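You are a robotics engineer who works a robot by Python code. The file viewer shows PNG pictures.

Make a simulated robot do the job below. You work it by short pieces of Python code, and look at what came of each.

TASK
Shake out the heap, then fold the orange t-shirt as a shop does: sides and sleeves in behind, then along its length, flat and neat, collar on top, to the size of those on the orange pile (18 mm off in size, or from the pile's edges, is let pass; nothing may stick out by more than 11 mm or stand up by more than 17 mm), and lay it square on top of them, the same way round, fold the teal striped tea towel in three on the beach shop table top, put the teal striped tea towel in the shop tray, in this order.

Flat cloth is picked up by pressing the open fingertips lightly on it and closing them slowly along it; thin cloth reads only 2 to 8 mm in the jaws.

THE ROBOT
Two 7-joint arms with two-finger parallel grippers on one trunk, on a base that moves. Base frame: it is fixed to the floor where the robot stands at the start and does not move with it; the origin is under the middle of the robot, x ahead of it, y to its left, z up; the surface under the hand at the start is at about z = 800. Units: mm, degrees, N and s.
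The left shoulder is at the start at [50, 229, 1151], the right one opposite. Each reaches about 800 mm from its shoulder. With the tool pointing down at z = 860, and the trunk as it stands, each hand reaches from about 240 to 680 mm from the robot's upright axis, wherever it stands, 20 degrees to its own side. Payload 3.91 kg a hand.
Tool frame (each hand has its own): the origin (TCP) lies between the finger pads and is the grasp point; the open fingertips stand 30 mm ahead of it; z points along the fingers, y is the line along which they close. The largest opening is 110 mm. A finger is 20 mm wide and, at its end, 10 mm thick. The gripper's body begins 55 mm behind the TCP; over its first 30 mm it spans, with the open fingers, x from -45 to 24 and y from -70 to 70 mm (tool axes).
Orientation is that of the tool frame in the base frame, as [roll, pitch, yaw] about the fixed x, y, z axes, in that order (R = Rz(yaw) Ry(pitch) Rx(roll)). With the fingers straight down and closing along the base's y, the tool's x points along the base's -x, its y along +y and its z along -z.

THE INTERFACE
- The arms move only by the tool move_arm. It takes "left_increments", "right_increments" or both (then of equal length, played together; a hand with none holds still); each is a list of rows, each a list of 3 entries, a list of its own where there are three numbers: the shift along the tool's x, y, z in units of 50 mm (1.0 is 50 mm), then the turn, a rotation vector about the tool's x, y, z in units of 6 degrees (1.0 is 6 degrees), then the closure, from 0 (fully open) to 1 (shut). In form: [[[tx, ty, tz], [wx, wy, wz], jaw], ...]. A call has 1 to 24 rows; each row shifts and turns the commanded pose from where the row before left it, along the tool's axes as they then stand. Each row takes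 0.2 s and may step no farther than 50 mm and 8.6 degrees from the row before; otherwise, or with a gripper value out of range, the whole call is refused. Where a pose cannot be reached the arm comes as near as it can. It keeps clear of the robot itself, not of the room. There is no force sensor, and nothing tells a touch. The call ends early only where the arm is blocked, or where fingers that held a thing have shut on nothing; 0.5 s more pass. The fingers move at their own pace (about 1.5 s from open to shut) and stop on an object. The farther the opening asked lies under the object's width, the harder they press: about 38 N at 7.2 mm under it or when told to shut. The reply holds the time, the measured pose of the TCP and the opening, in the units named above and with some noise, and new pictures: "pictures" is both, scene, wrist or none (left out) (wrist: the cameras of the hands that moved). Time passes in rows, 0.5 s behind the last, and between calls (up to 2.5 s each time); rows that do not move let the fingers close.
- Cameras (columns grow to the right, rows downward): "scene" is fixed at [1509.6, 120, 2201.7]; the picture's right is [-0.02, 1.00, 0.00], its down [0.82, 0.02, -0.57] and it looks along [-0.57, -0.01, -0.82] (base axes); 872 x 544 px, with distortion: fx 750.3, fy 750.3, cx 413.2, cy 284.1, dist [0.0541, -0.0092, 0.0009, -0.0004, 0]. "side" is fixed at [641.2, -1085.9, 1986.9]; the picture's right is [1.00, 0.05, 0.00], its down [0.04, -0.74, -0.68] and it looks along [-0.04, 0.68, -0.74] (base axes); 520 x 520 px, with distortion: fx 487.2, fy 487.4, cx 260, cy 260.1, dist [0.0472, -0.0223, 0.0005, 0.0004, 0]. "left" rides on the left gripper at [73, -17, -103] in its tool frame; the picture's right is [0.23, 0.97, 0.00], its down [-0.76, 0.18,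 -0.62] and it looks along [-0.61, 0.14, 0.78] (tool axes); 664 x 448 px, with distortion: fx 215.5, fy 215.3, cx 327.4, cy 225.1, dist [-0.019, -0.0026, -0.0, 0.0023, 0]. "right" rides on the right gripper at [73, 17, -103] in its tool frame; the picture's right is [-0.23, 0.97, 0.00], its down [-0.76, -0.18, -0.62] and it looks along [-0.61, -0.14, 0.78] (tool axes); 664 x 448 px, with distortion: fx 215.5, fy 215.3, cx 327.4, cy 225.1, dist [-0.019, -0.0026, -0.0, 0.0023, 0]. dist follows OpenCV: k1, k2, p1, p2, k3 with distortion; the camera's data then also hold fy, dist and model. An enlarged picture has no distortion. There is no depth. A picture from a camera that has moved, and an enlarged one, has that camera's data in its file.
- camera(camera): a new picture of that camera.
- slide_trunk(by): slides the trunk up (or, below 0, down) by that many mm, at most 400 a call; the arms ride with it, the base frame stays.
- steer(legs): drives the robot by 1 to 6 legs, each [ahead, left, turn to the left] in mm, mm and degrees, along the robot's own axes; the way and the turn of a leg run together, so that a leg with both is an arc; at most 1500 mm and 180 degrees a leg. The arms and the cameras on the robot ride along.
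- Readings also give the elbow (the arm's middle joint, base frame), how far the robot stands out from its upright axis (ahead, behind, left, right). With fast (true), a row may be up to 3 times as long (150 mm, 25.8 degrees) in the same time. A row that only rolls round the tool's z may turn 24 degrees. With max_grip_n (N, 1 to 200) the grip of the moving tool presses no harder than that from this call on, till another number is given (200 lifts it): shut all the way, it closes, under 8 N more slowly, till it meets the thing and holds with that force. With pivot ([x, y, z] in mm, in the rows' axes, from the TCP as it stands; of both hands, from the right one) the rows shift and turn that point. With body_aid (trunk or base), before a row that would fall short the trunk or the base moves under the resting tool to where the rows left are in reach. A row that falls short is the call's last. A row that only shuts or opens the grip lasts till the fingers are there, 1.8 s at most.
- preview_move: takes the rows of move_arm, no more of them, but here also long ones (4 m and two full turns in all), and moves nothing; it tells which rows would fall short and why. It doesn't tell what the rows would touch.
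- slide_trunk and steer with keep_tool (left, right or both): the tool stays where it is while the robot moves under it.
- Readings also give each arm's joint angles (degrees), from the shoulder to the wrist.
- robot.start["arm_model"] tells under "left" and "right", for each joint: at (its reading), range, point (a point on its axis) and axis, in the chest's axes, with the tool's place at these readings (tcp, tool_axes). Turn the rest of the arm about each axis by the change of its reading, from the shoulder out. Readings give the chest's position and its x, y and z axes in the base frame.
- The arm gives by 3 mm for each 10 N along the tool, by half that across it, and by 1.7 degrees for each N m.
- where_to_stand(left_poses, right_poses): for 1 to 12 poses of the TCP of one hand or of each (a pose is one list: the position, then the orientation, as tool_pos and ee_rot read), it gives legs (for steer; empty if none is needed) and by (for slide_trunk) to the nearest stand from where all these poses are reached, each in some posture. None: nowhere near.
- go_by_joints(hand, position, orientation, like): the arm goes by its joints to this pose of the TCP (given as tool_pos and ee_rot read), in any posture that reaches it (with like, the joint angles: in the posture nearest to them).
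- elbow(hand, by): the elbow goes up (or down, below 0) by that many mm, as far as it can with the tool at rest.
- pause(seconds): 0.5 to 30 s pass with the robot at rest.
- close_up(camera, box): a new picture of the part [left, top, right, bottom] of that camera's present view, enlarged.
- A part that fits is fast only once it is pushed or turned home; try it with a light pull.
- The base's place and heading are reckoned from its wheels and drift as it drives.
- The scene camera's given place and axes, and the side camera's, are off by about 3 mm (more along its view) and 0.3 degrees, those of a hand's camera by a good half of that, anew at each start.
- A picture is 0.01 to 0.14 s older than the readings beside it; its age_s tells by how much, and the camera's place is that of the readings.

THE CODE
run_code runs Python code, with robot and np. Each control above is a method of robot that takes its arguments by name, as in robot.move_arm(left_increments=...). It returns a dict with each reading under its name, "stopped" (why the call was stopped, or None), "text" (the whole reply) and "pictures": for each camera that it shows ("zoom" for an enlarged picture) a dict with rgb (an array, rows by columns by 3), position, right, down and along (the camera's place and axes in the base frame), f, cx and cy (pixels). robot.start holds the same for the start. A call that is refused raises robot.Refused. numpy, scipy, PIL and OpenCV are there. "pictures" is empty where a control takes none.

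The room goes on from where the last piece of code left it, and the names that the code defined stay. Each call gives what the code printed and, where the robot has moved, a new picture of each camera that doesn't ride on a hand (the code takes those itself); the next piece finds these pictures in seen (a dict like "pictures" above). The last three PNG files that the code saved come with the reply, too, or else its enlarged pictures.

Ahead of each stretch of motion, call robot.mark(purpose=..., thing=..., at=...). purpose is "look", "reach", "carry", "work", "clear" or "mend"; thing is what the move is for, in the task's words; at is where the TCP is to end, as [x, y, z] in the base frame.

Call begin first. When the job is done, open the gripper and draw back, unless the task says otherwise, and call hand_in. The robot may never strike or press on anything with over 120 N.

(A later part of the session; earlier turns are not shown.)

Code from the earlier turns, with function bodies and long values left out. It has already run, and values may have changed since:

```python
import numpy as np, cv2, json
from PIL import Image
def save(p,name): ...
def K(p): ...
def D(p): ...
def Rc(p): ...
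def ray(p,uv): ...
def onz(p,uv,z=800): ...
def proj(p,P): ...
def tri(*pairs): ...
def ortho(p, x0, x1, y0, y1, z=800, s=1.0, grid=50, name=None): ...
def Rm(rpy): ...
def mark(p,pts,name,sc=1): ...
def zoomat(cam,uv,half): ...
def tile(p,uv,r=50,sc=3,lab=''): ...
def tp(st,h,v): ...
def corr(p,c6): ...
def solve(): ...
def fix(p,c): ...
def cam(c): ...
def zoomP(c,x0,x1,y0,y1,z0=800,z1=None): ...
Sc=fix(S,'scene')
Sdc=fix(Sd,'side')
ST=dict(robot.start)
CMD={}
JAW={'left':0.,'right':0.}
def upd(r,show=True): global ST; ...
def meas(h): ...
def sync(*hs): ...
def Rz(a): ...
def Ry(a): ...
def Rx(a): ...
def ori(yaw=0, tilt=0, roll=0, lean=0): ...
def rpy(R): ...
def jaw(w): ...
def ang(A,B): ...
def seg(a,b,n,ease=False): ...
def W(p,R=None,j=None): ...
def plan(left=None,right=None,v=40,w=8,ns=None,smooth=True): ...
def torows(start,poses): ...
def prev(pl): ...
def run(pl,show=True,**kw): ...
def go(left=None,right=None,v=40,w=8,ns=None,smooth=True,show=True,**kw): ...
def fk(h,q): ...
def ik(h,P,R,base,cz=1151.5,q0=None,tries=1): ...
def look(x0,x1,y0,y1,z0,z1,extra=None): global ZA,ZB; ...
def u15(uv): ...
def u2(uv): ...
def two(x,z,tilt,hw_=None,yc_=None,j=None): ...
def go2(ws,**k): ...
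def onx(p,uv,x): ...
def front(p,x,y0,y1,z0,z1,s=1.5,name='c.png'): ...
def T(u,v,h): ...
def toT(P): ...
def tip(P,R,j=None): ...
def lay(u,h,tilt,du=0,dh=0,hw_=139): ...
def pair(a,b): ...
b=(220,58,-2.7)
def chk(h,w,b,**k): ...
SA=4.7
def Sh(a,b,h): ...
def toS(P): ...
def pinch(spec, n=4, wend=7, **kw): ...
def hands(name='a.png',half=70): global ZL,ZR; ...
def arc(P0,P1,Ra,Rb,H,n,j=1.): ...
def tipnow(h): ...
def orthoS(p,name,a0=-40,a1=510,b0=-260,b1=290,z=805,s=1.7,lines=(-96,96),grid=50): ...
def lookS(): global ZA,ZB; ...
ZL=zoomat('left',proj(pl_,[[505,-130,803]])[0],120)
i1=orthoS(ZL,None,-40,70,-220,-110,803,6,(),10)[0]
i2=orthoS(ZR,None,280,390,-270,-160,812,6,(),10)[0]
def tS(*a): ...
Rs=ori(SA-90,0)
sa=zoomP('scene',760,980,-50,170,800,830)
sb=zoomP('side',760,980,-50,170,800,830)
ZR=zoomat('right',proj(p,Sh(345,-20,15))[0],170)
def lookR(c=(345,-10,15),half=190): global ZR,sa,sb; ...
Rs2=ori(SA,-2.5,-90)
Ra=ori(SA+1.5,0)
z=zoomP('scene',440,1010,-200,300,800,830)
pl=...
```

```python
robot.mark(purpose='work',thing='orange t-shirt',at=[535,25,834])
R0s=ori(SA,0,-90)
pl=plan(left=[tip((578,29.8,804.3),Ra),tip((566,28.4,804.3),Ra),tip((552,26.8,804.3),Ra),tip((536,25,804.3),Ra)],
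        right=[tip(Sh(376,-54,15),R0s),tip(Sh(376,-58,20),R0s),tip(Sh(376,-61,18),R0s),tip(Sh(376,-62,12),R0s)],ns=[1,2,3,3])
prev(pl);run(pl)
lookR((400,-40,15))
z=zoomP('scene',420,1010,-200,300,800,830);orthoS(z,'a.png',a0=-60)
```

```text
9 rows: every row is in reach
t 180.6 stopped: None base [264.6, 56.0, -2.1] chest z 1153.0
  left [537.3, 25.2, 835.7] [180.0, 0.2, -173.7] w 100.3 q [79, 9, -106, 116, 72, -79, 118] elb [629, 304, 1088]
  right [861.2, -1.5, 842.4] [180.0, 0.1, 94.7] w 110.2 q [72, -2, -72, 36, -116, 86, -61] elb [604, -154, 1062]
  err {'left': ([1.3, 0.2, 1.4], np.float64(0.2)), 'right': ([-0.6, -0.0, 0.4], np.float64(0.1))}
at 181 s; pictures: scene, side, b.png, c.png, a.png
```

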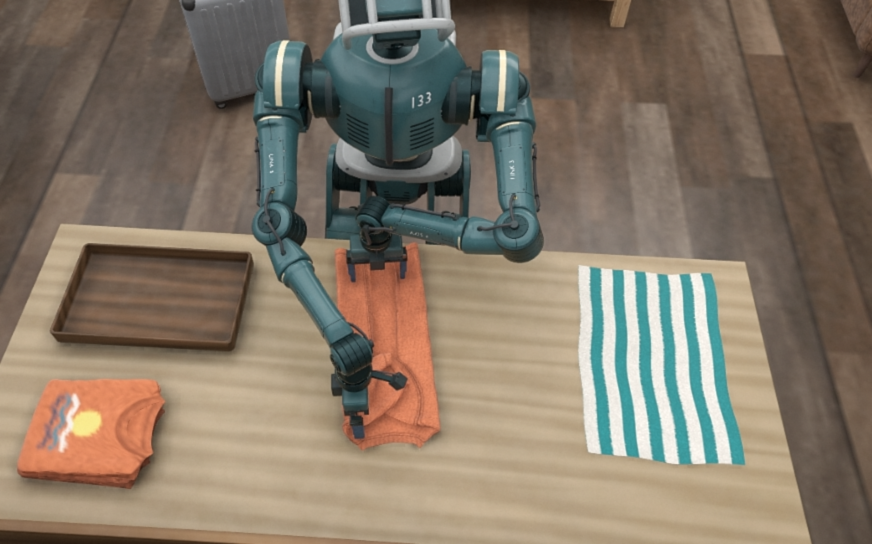

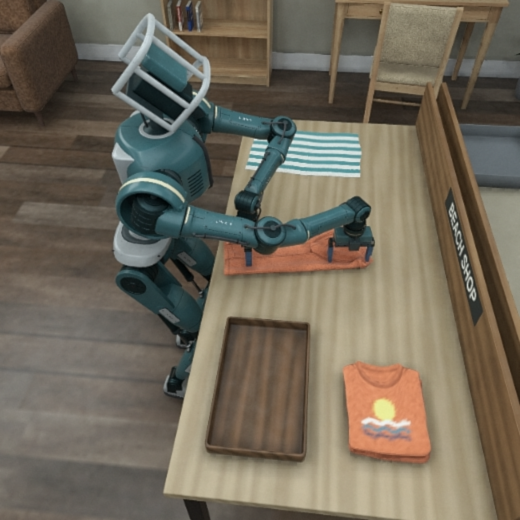

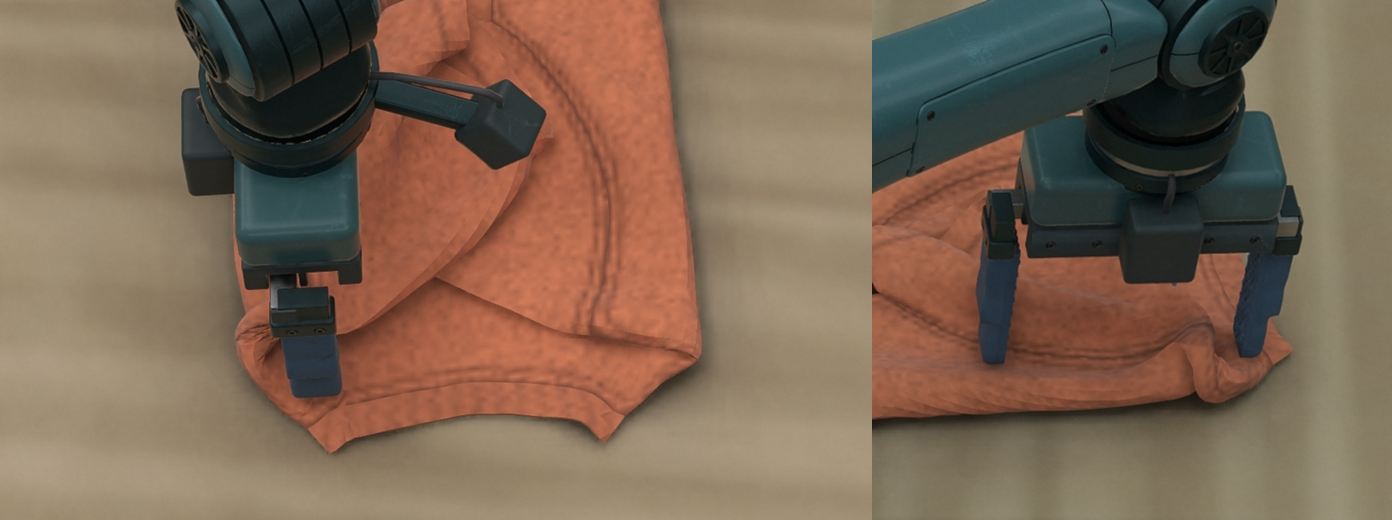

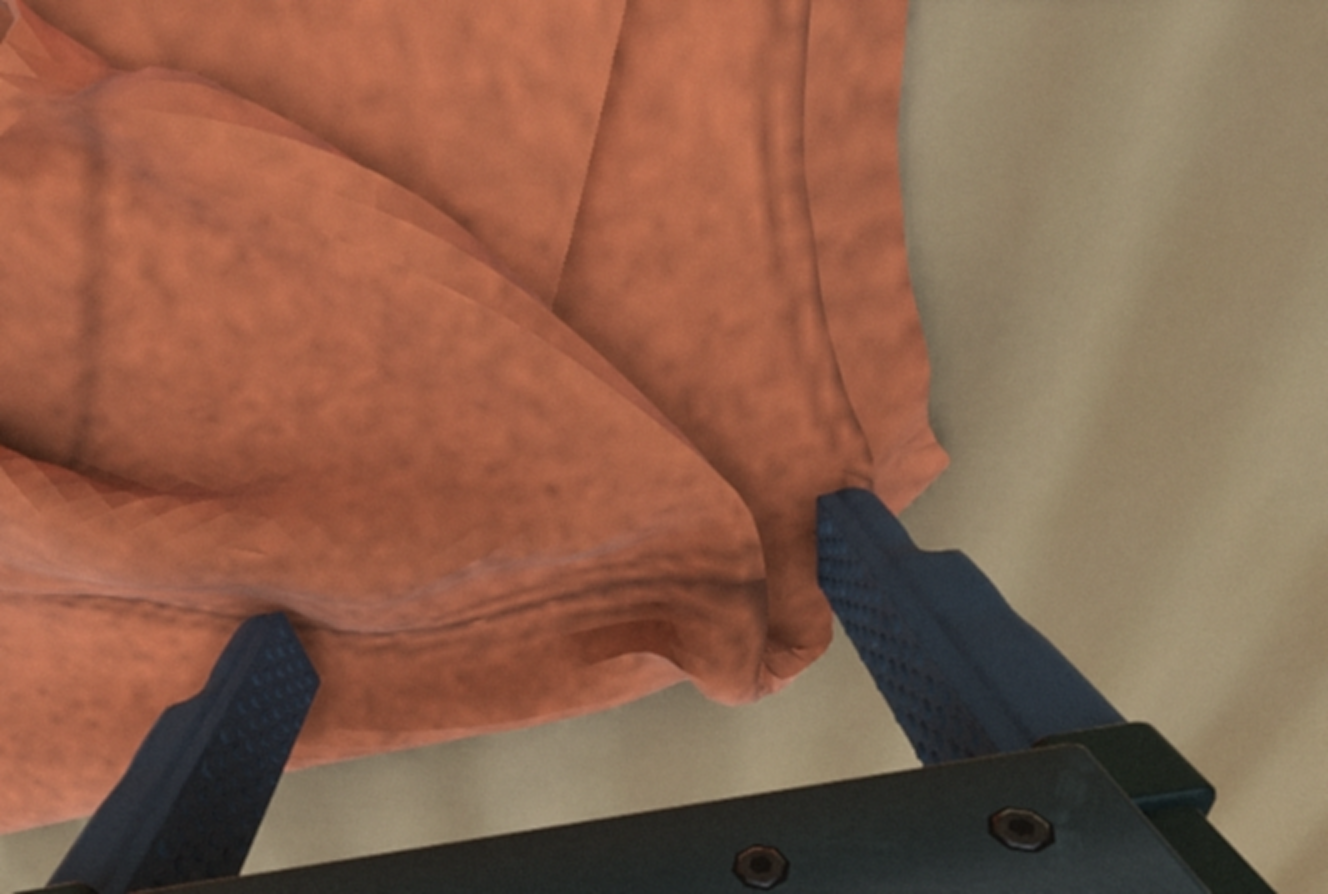

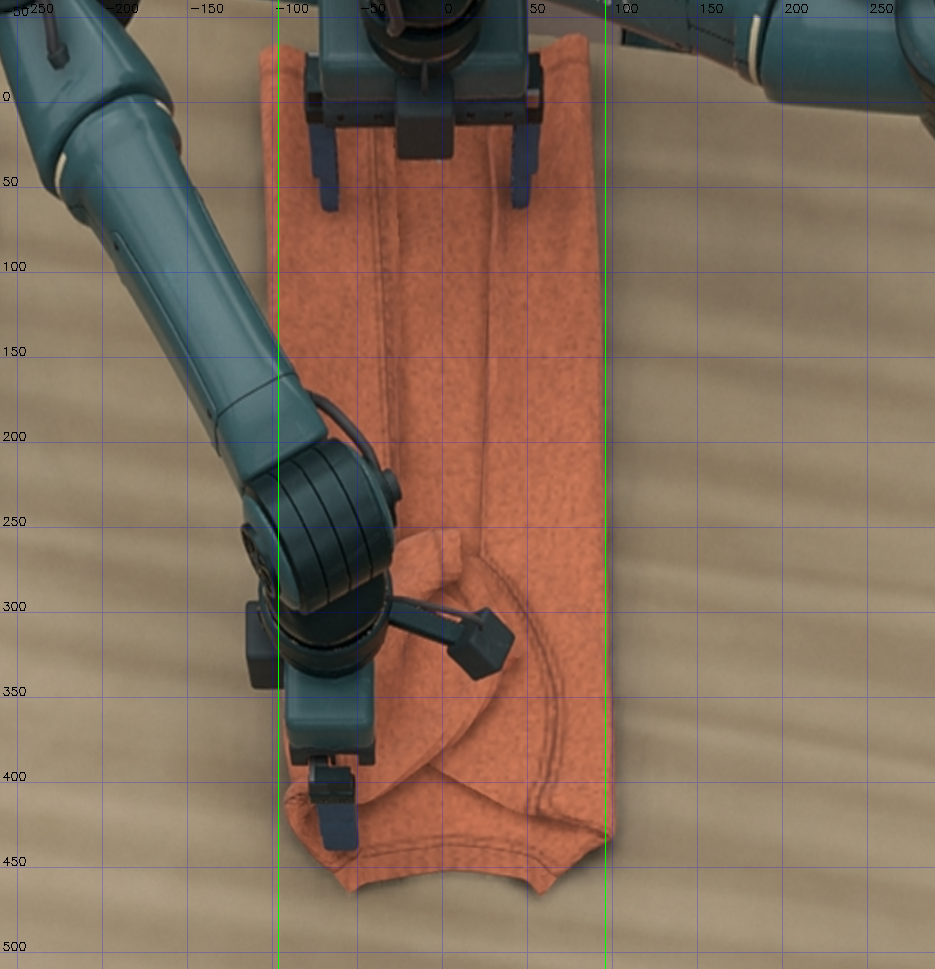

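```python
P=Sh(412,-84,15)
a=fix(zoomat('side',proj(Sdc,P)[0],43),'side');b_=fix(zoomat('scene',proj(Sc,P)[0],72),'scene');p=cam('right');c=zoomat('right',proj(p,P)[0],55)
def crop(z,P,r,sc):
    u,v=proj(z,P)[0].astype(int);im=z['rgb'][max(0,v-r):v+r,max(0,u-r):u+r];return cv2.resize(im,(460,460),interpolation=cv2.INTER_CUBIC)
Image.fromarray(np.hstack([crop(a,P,90,1),crop(b_,P,110,1),crop(c,P,220,1)])).save('a.png')
print(tS((sa,(240,322)),(sb,(328,398))),tS((sa,(255,310)),(sb,(308,343))))
```

```text
(array([410.4, -91.2,  13.5]), [1.8, 1.8]) (array([406.7, -79.4,  31.6]), [6.0, 6.0])
at 181 s; pictures: a.png
```

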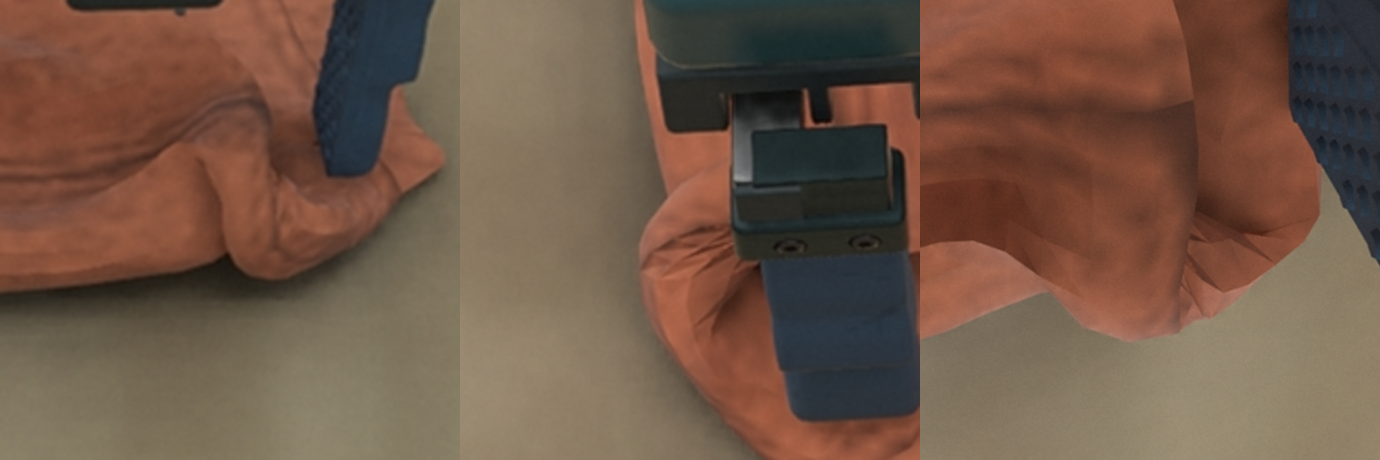

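```python
Rs3=ori(SA,-3.5,-90)
robot.mark(purpose='work',thing='orange t-shirt',at=tip(Sh(375,-80,15),Rs3)[0].round().tolist())
pl=plan(right=[tip(Sh(374,-63,42),R0s),tip(Sh(324,-79,44),Rs3),tip(Sh(322,-80,18),Rs3),tip(Sh(355,-80,17),ori(SA,-2.5,-90)),tip(Sh(377,-79,13.5),ori(SA,-1,-90))],v=[16,26,13,8,8])
prev(pl);run(pl)
lookR((400,-50,15))
P=Sh(415,-84,15)
a=fix(zoomat('side',proj(Sdc,P)[0],43),'side');b_=fix(zoomat('scene',proj(Sc,P)[0],72),'scene');p=cam('right');c=zoomat('right',proj(p,P)[0],55)
Image.fromarray(np.hstack([crop(a,P,90,1),crop(b_,P,110,1),crop(c,P,220,1)])).save('a.png')
```

```text
15 rows: every row is in reach
t 184.1 stopped: None base [264.6, 56.0, -2.1] chest z 1153.1
  left [537.1, 25.1, 835.7] [180.0, 0.2, -173.7] w 100.3 q [79, 9, -106, 116, 72, -79, 118] elb [629, 304, 1088]
  right [864.2, -18.7, 843.4] [-179.0, 0.1, 94.7] w 110.2 q [72, -1, -71, 36, -116, 87, -63] elb [605, -161, 1063]
  err {'right': ([-0.5, -0.4, -0.1], np.float64(0.1))}
at 184 s; pictures: scene, side, b.png, c.png, a.png
```

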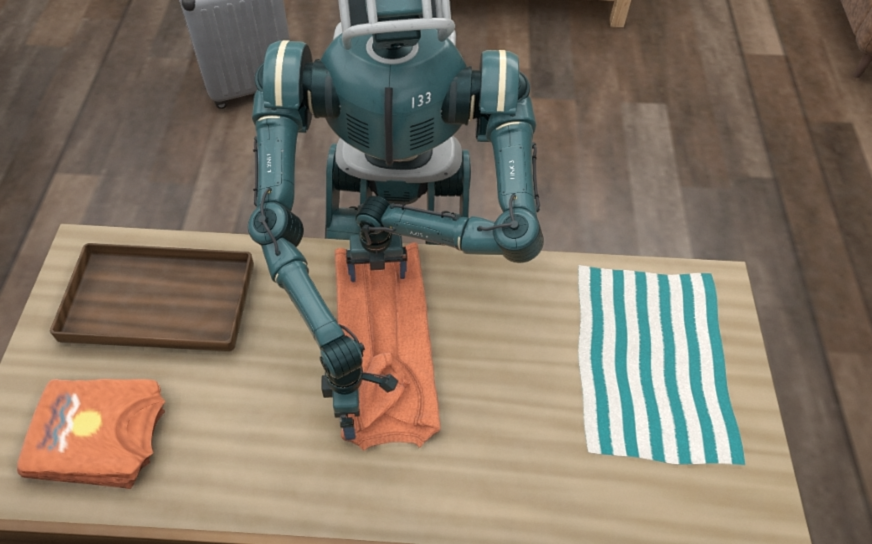

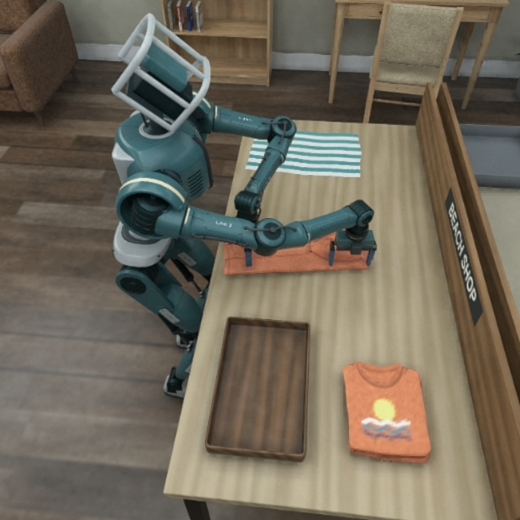

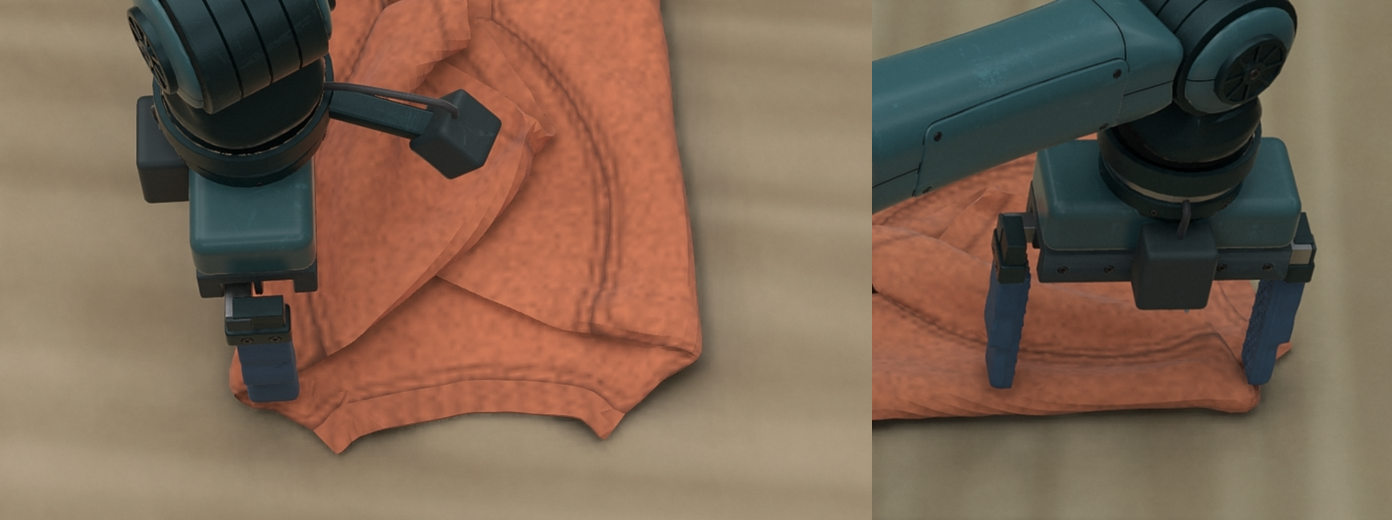

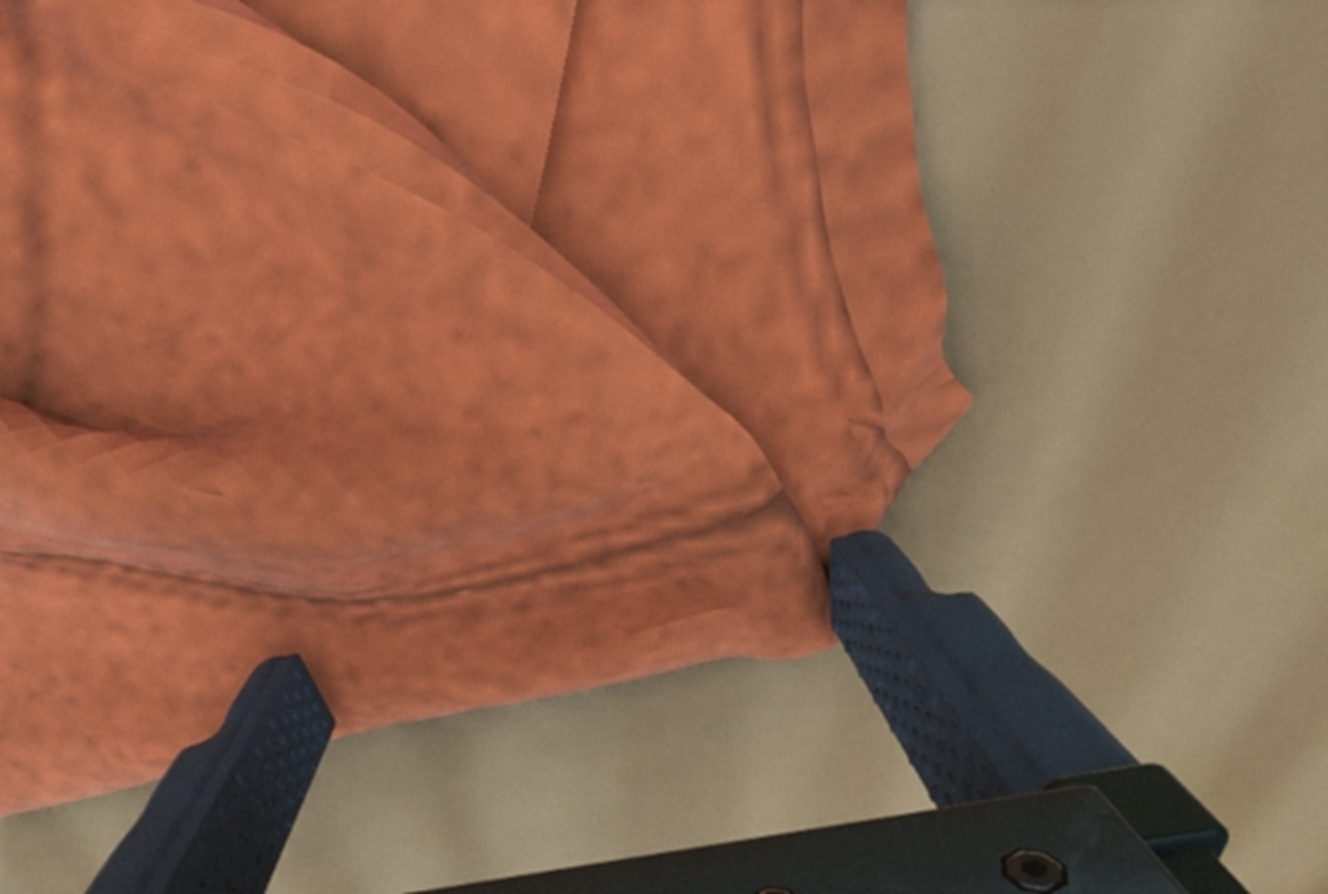

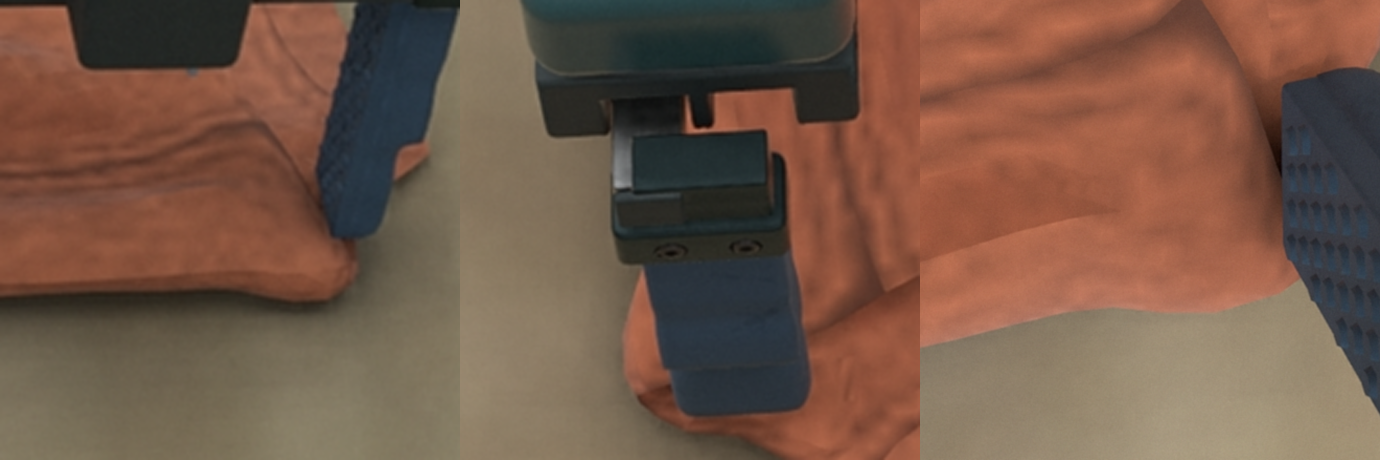

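```python
robot.mark(purpose='reach',thing='orange t-shirt',at=[470,85,900])
pl=plan(left=[tip((537,25,840),Ra),tip((530,230,915),ori(-60),jaw(38))],right=[tip(Sh(377,-79,50),R0s),tip((740,-130,930),ori(-30),jaw(38))],v=[18,40])
prev(pl);run(pl,show=False)
upd(robot.steer(legs=[[-44,0,0]]));sync()
z=zoomP('scene',420,990,-120,200,800,830);z2_=zoomP('side',420,990,-120,200,800,830)
i1=orthoS(z,None,-60,490,-150,150,808,1.8)[0];i2=orthoS(z2_,None,-60,490,-150,150,808,1.8)[0]
Image.fromarray(np.hstack([i1,i2])).save('a.png');ZS1,ZS2=z,z2_
b=ST['robot x, y, heading']
print(ik('right',(480,-70,940),ori(96),b,q0=[90,30,-110,120,80,-70,0]),ik('right',(478,-48,831),ori(96),b,q0=[90,30,-110,120,80,-70,0]),ik('left',(465,84,833),ori(-84),b))
```

```text
12 rows: left hand would fall short: row 11, 12 (row 11: joint 4 at its end (1 is at the shoulder); short by 13.0 mm and 4.0 degrees; the last pose is in reach with the trunk moved by -100.0 mm; with body_aid the robot looks for a place from which the rows are in reach)
PROBLEM time_s: 187.3
left_tool_pos: [532.5, 195.7, 932.3]
left_ee_rot: [179.8, -0.3, 130.8]
left_width: 52.4
left_joint angles: [95.7, 47.1, -104.1, 143.8, 84.4, -81.3, 49.7]
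left_elbow: [558.9, 490.0, 1171.0]
left hand out of reach, approached as far as the arm can: row 11 (row 11: joint 4 at its end (1 is at the shoulder); short by 13.0 mm and 4.0 degrees)
right_tool_pos: [753.1, -117.9, 951.1]
right_ee_rot: [179.9, -0.2, 143.8]
right_width: 63.6
right_joint angles: [72.4, 33.8, -67.6, 93.0, -104.1, 102.6, -91.4]
right_elbow: [558.8, -339.0, 1080.1]
left joints allow a turn about the tool's z of: [220.0, -120.0]
right joints allow a turn about the tool's z of: [260.0, -80.0]
trunk travel left (down, up): [-374.0, 129.0]
robot x, y, heading: [264.5, 56.0, -2.1]
stands out: [540.0, 300.0, 510.0, 460.0]
chest position: [266.8, 58.4, 1153.5]
chest axes: [[0.9992, -0.0402, -0.0001], [0.0402, 0.9992, 0.0002], [0.0001, -0.0002, 1.0]]
t 187.3 stopped: None base [264.5, 56.0, -2.1] chest z 1153.5
  left [532.5, 195.7, 932.3] [179.8, -0.3, 130.8] w 52.4 q [96, 47, -104, 144, 84, -81, 50] elb [559, 490, 1171]
  right [753.1, -117.9, 951.1] [179.9, -0.2, 143.8] w 63.6 q [72, 34, -68, 93, -104, 103, -91] elb [559, -339, 1080]
Traceback (most recent call last):
  File "code63", line 4, in <module>
    prev(pl);run(pl,show=False)
             ~~~^^^^^^^^^^^^^^^
  File "code8", line 67, in run
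    print('PROBLEM',r['text']);sync(*pl);upd(r);raise RuntimeError('stopped')
                                                ^^^^^^^^^^^^^^^^^^^^^^^^^^^^^
RuntimeError: stopped
at 187 s; pictures: scene, side
```

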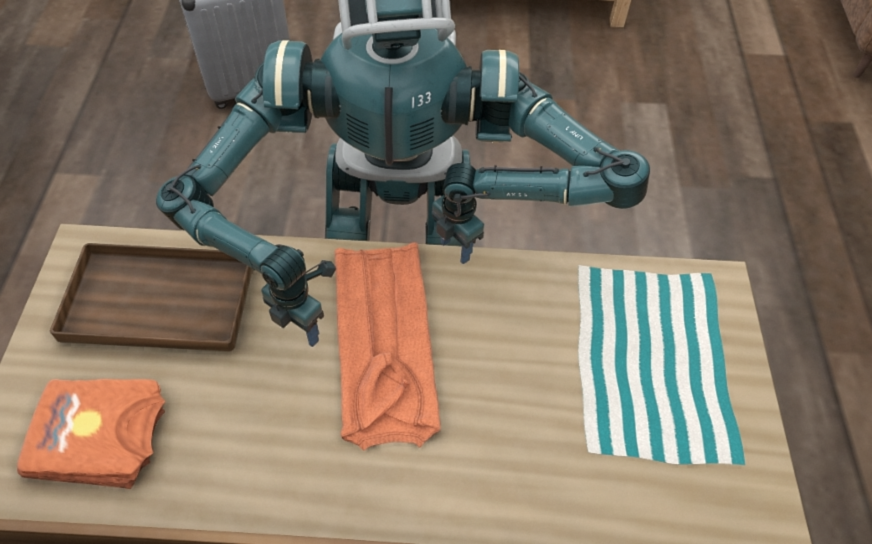

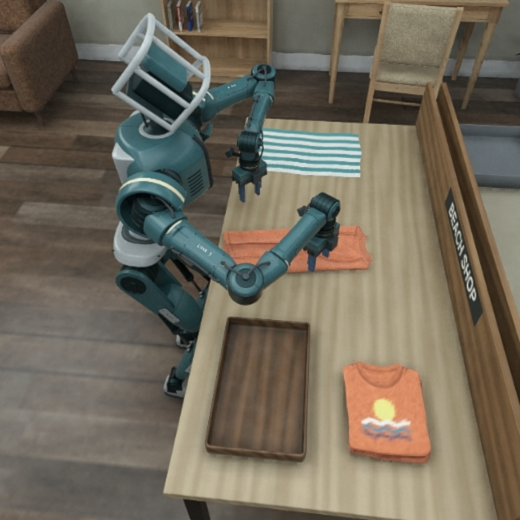

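```python
def safe(pl,**kw):
    r=prev(pl)
    if 'every row is in reach' not in r['text']:raise RuntimeError('not run')
    return run(pl,**kw)
upd(robot.steer(legs=[[-56,-15,0]]));sync()
z=zoomP('scene',420,990,-120,200,800,830);z2_=zoomP('side',420,990,-120,200,800,830)
i1=orthoS(z,None,-60,490,-150,150,808,1.8)[0];i2=orthoS(z2_,None,-60,490,-150,150,808,1.8)[0]
Image.fromarray(np.hstack([i1,i2])).save('a.png');ZS1,ZS2=z,z2_
b=ST['robot x, y, heading']
print(ik('right',(480,-70,930),ori(96),b,q0=[90,30,-110,120,80,-70,0]),ik('right',(478,-48,831),ori(96),b,q0=[90,30,-110,120,80,-70,0]),ik('left',(465,84,833),ori(-84),b))
sa=zoomP('scene',720,960,-50,170,800,830);sb=zoomP('side',720,960,-50,170,800,830)
Image.fromarray(pair(sa,sb)).save('b.png')
pa=zoomP('scene',800,1040,-440,-360,800,840);pb=zoomP('side',800,1040,-460,-360,800,840)
p=cam('right');print(proj(p,[[900,-400,820]]))
Image.fromarray(pair(pa,pb)).save('c.png')
```

```text
t 189.0 stopped: None base [206.4, 42.3, -2.4] chest z 1153.7
  left [474.8, 182.2, 932.3] [179.9, -0.2, 130.9] w 45.6 q [96, 47, -104, 144, 84, -81, 50] elb [502, 477, 1171]
  right [696.1, -130.8, 950.9] [179.8, -0.1, 143.9] w 47.6 q [72, 34, -68, 93, -104, 102, -91] elb [502, -353, 1080]
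(0.0, [96, 36, -103, 136, 86, -80, 2], [501.0, -365.0, 1172.0]) (0.0, [75, 31, -105, 129, 66, -81, 3], [506.0, -342.0, 1075.0]) (0.0, [77, 24, -107, 129, 66, -81, 27], [552.0, 366.0, 1079.0])
[[316.71297513 312.07301699]]
at 189 s; pictures: scene, side, a.png, b.png, c.png
```

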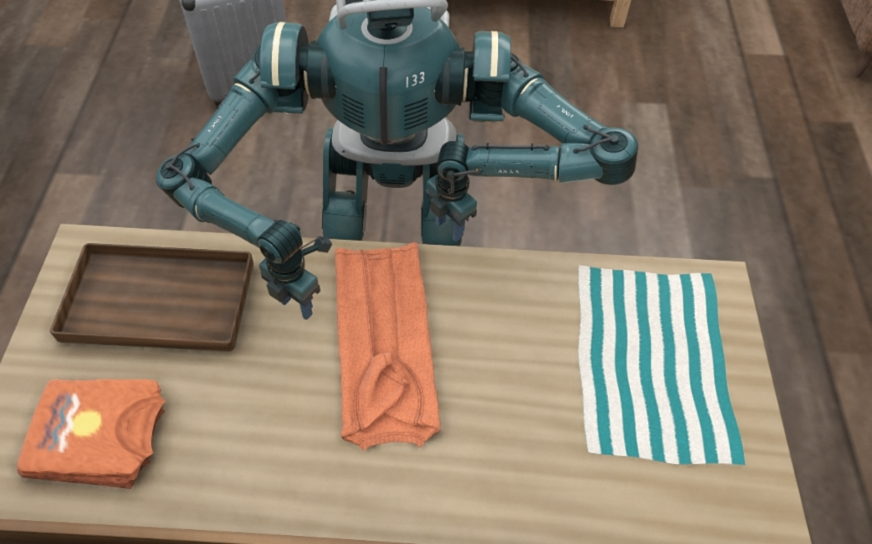

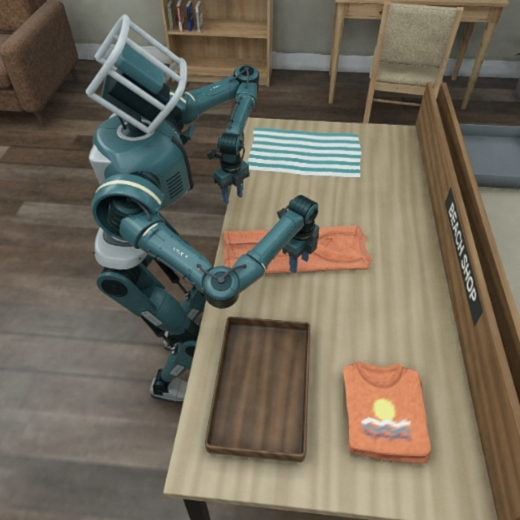

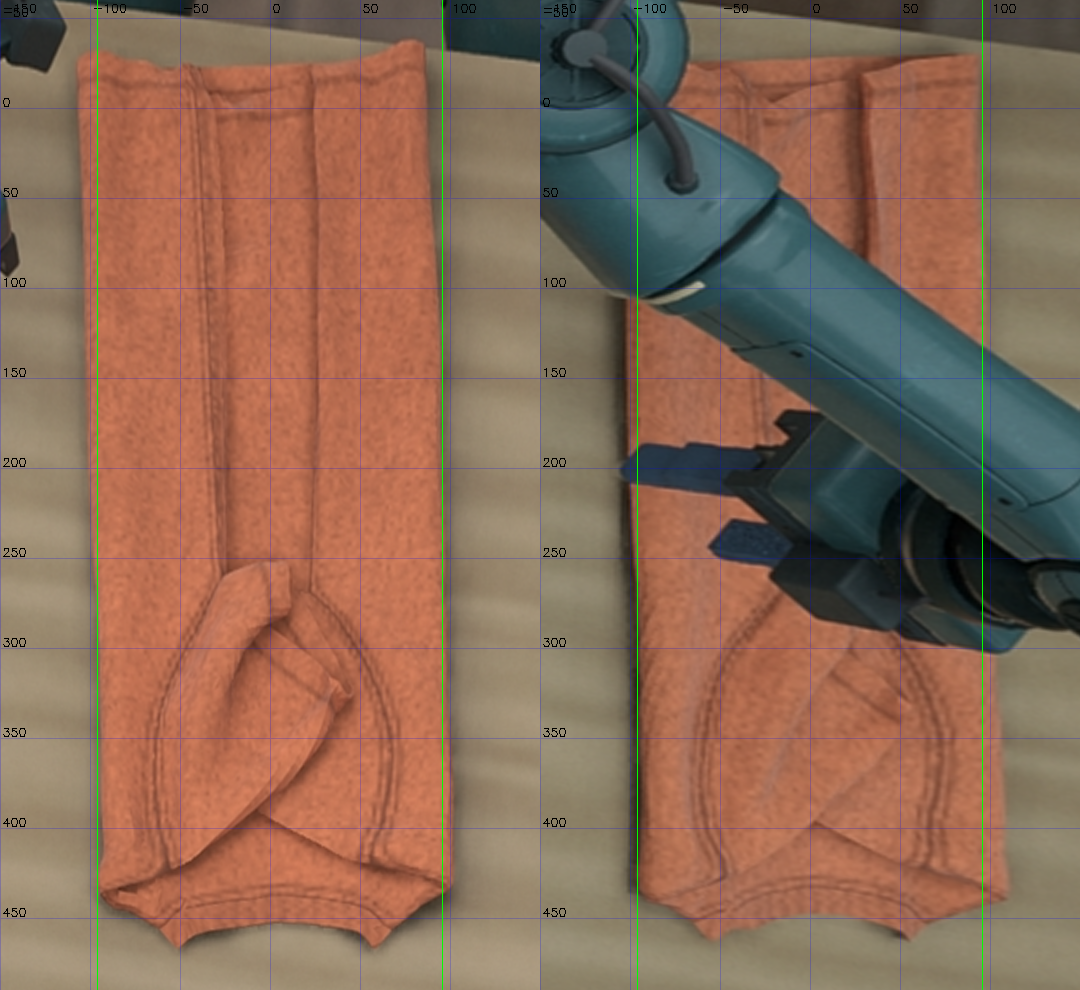

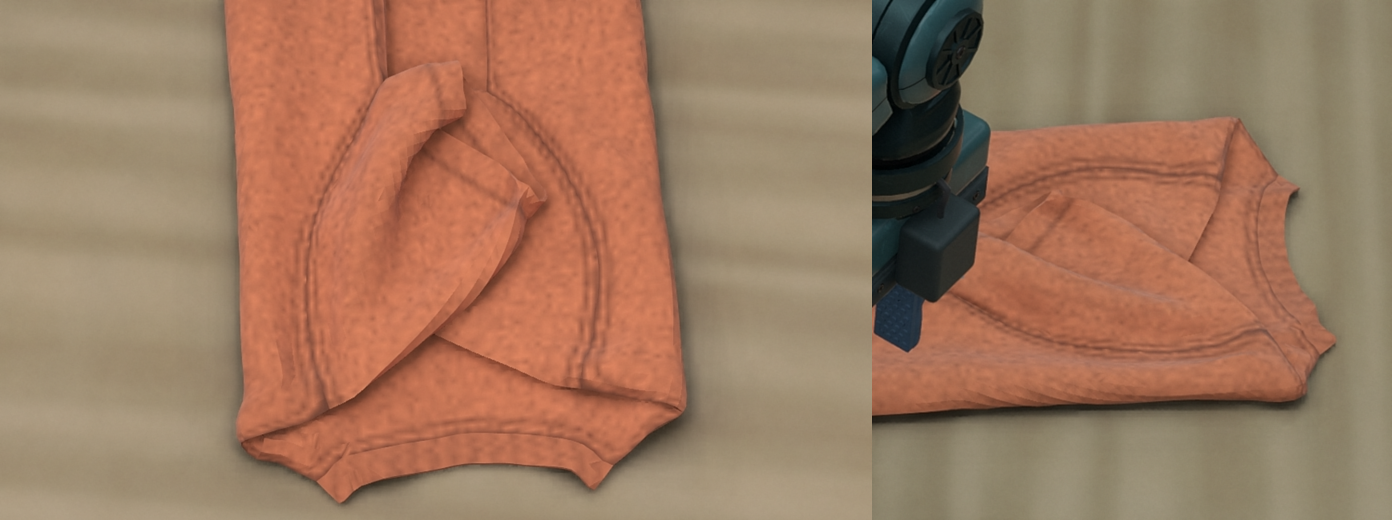

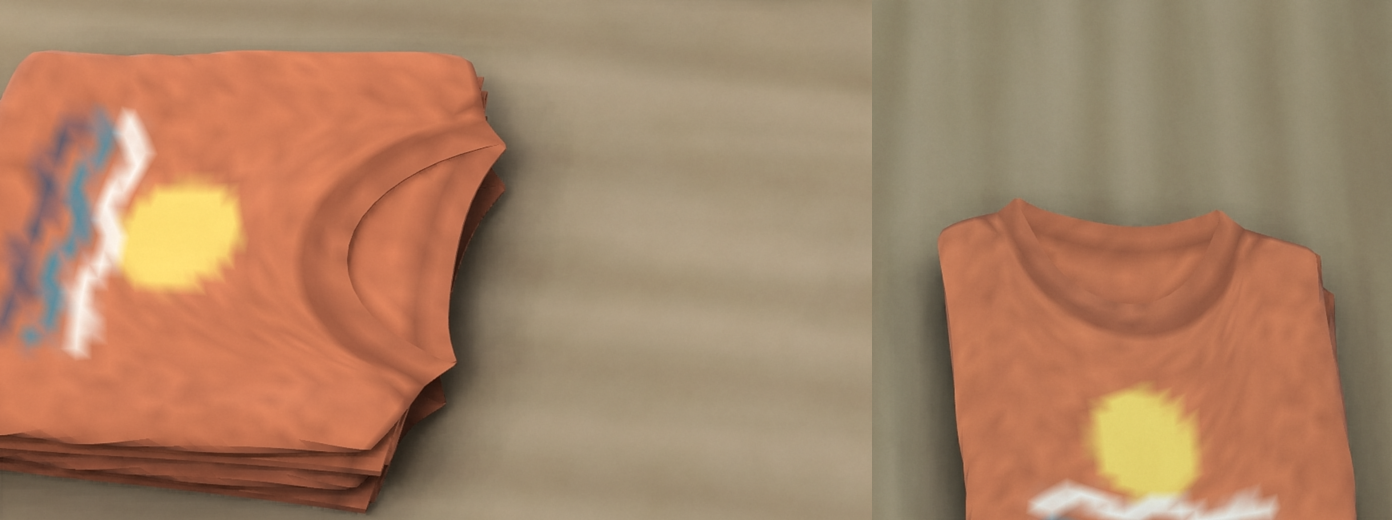

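```python
S0=Sh(-27.5,-10.5,0);SA=6.4;Aa=Rz(SA)[:,0];Bb=Rz(SA)[:,1]
RL=ori(SA,4,-90);RR=ori(SA,4,90)
robot.mark(purpose='reach',thing='orange t-shirt',at=tip(Sh(11,-64,2),RR)[0].round().tolist())
w=tip(Sh(35,-80,110),RR);q=ik('right',w[0],w[1],ST['robot x, y, heading'],q0=[90,30,-110,120,80,-70,0]);print(q)
upd(robot.go_by_joints(hand='right',position=w[0].tolist(),orientation=rpy(RR),like=q[1]));sync('right')
safe(plan(left=[tip(Sh(12,65,45),RL,jaw(38))],right=[tip(Sh(12,-65,45),RR,jaw(38))],v=25))
def both(P,z,a0,a1,name='a.png',s=5,bb=(-110,110)):
    global ZL,ZR
    ims=[]
    for h,b0 in(('right',bb[0]),('left',bb[1]-110)):
        p=cam(h);zz=zoomat(h,proj(p,Sh(P,b0+55,z-800))[0],150);ims.append(orthoS(zz,None,a0,a1,b0,b0+110,z,s,(),10)[0])
        if h=='left':ZL=zz
        else:ZR=zz
    Image.fromarray(np.hstack(ims)).save(name)
both(10,803,-40,60,s=6)
```

```text
(0.0, [98, 34, -103, 135, 85, -80, 3], [507.0, -355.0, 1184.0])
t 194.1 stopped: None base [206.1, 42.3, -2.4] chest z 1155.2
  left [474.8, 182.2, 932.1] [179.9, -0.2, 130.9] w 45.6 q [96, 47, -104, 144, 84, -81, 50] elb [501, 477, 1172]
  right [496.5, -59.1, 940.0] [-176.0, 0.3, -83.8] w 47.6 q [98, 34, -104, 136, 84, -78, 4] elb [509, -355, 1190]
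5 rows: every row is in reach
t 195.7 stopped: None base [206.1, 42.3, -2.4] chest z 1155.2
  left [457.7, 82.5, 875.0] [175.9, 0.2, 96.6] w 38.4 q [87, 19, -109, 134, 70, -80, 36] elb [570, 345, 1135]
  right [472.0, -47.2, 874.9] [-176.1, -0.4, -83.3] w 39.4 q [90, 29, -112, 136, 70, -76, 12] elb [526, -329, 1145]
  err {'left': ([-0.4, 0.0, 0.1], np.float64(0.3)), 'right': ([-0.5, -0.5, -0.0], np.float64(0.5))}
at 196 s; pictures: scene, side, a.png
```

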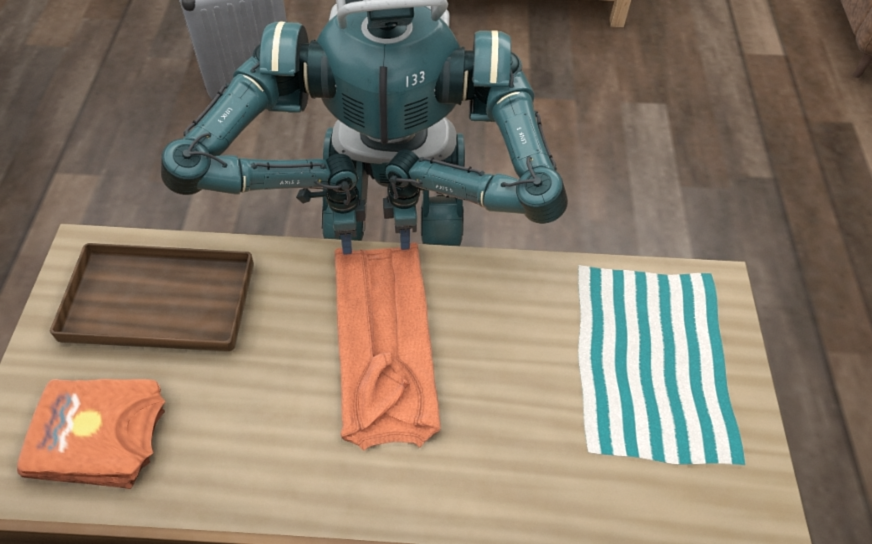

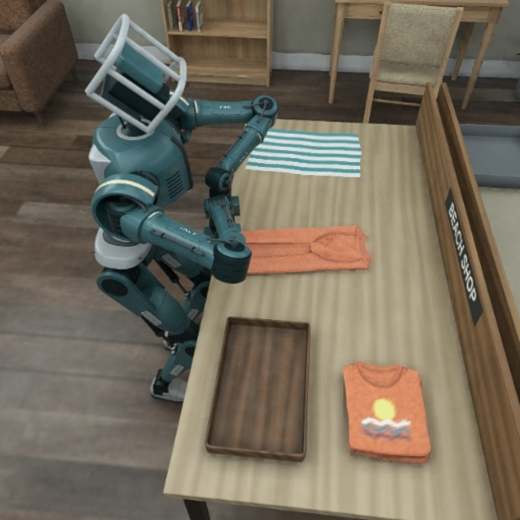

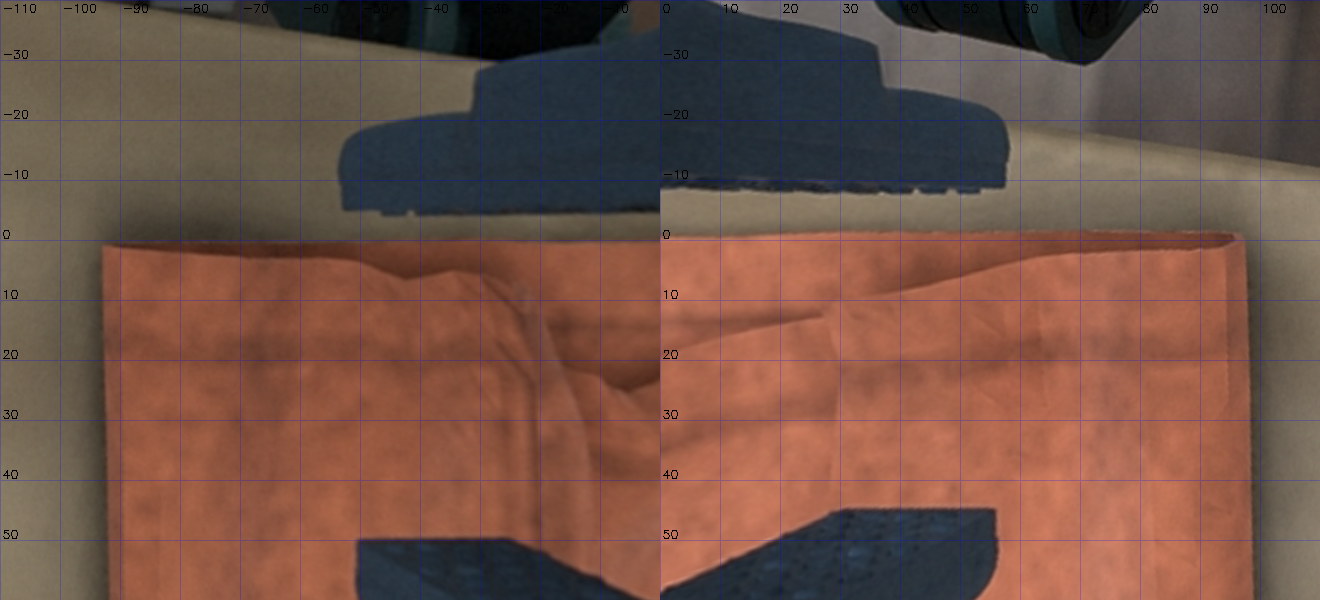

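```python
lookS()
```

```text
at 196 s; pictures: a.png, b.png
```

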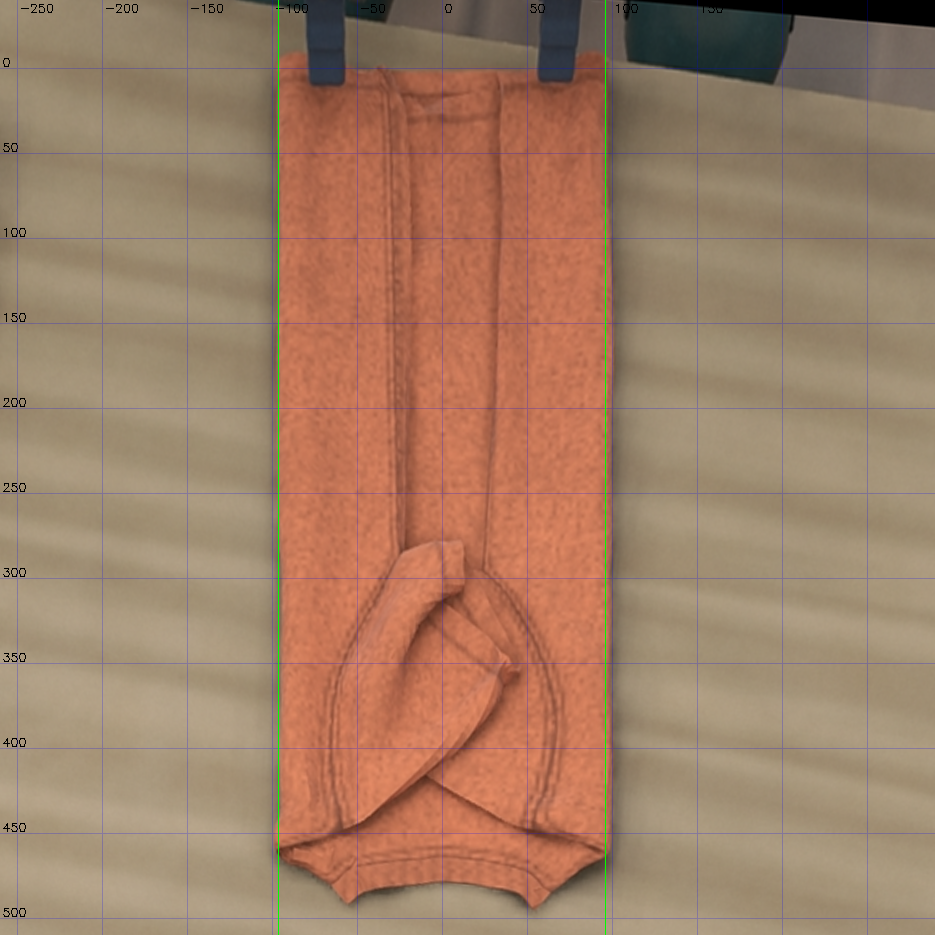

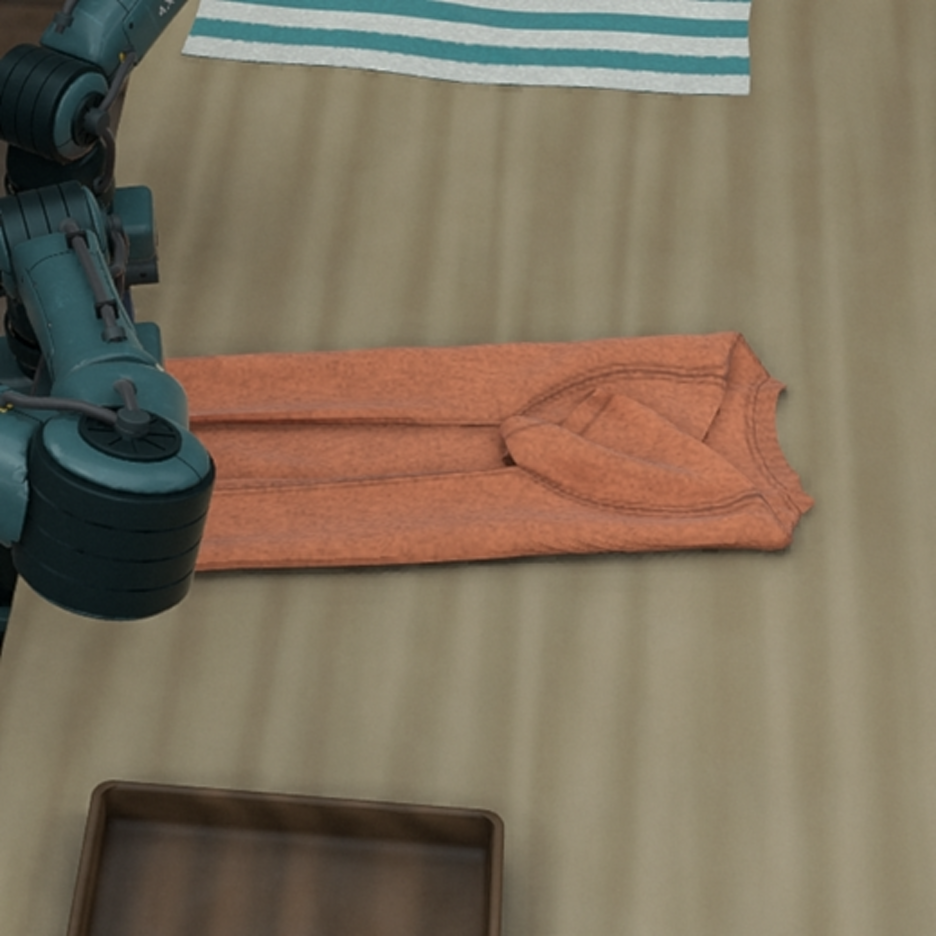

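```python
look(780,1060,-670,-340,800,850)
hands('c.png',90)
for h in('left','right'):print(h,toS(tipnow(h)),rpy(CMD[h][1]),JAW[h])
```

```text
left [12. 65. 45.] [176.0, 0.0, 96.4] 0.6545454545454545
right [ 12. -65.  45.] [-176.0, 0.0, -83.6] 0.6545454545454545
at 196 s; pictures: a.png, b.png, c.png
```

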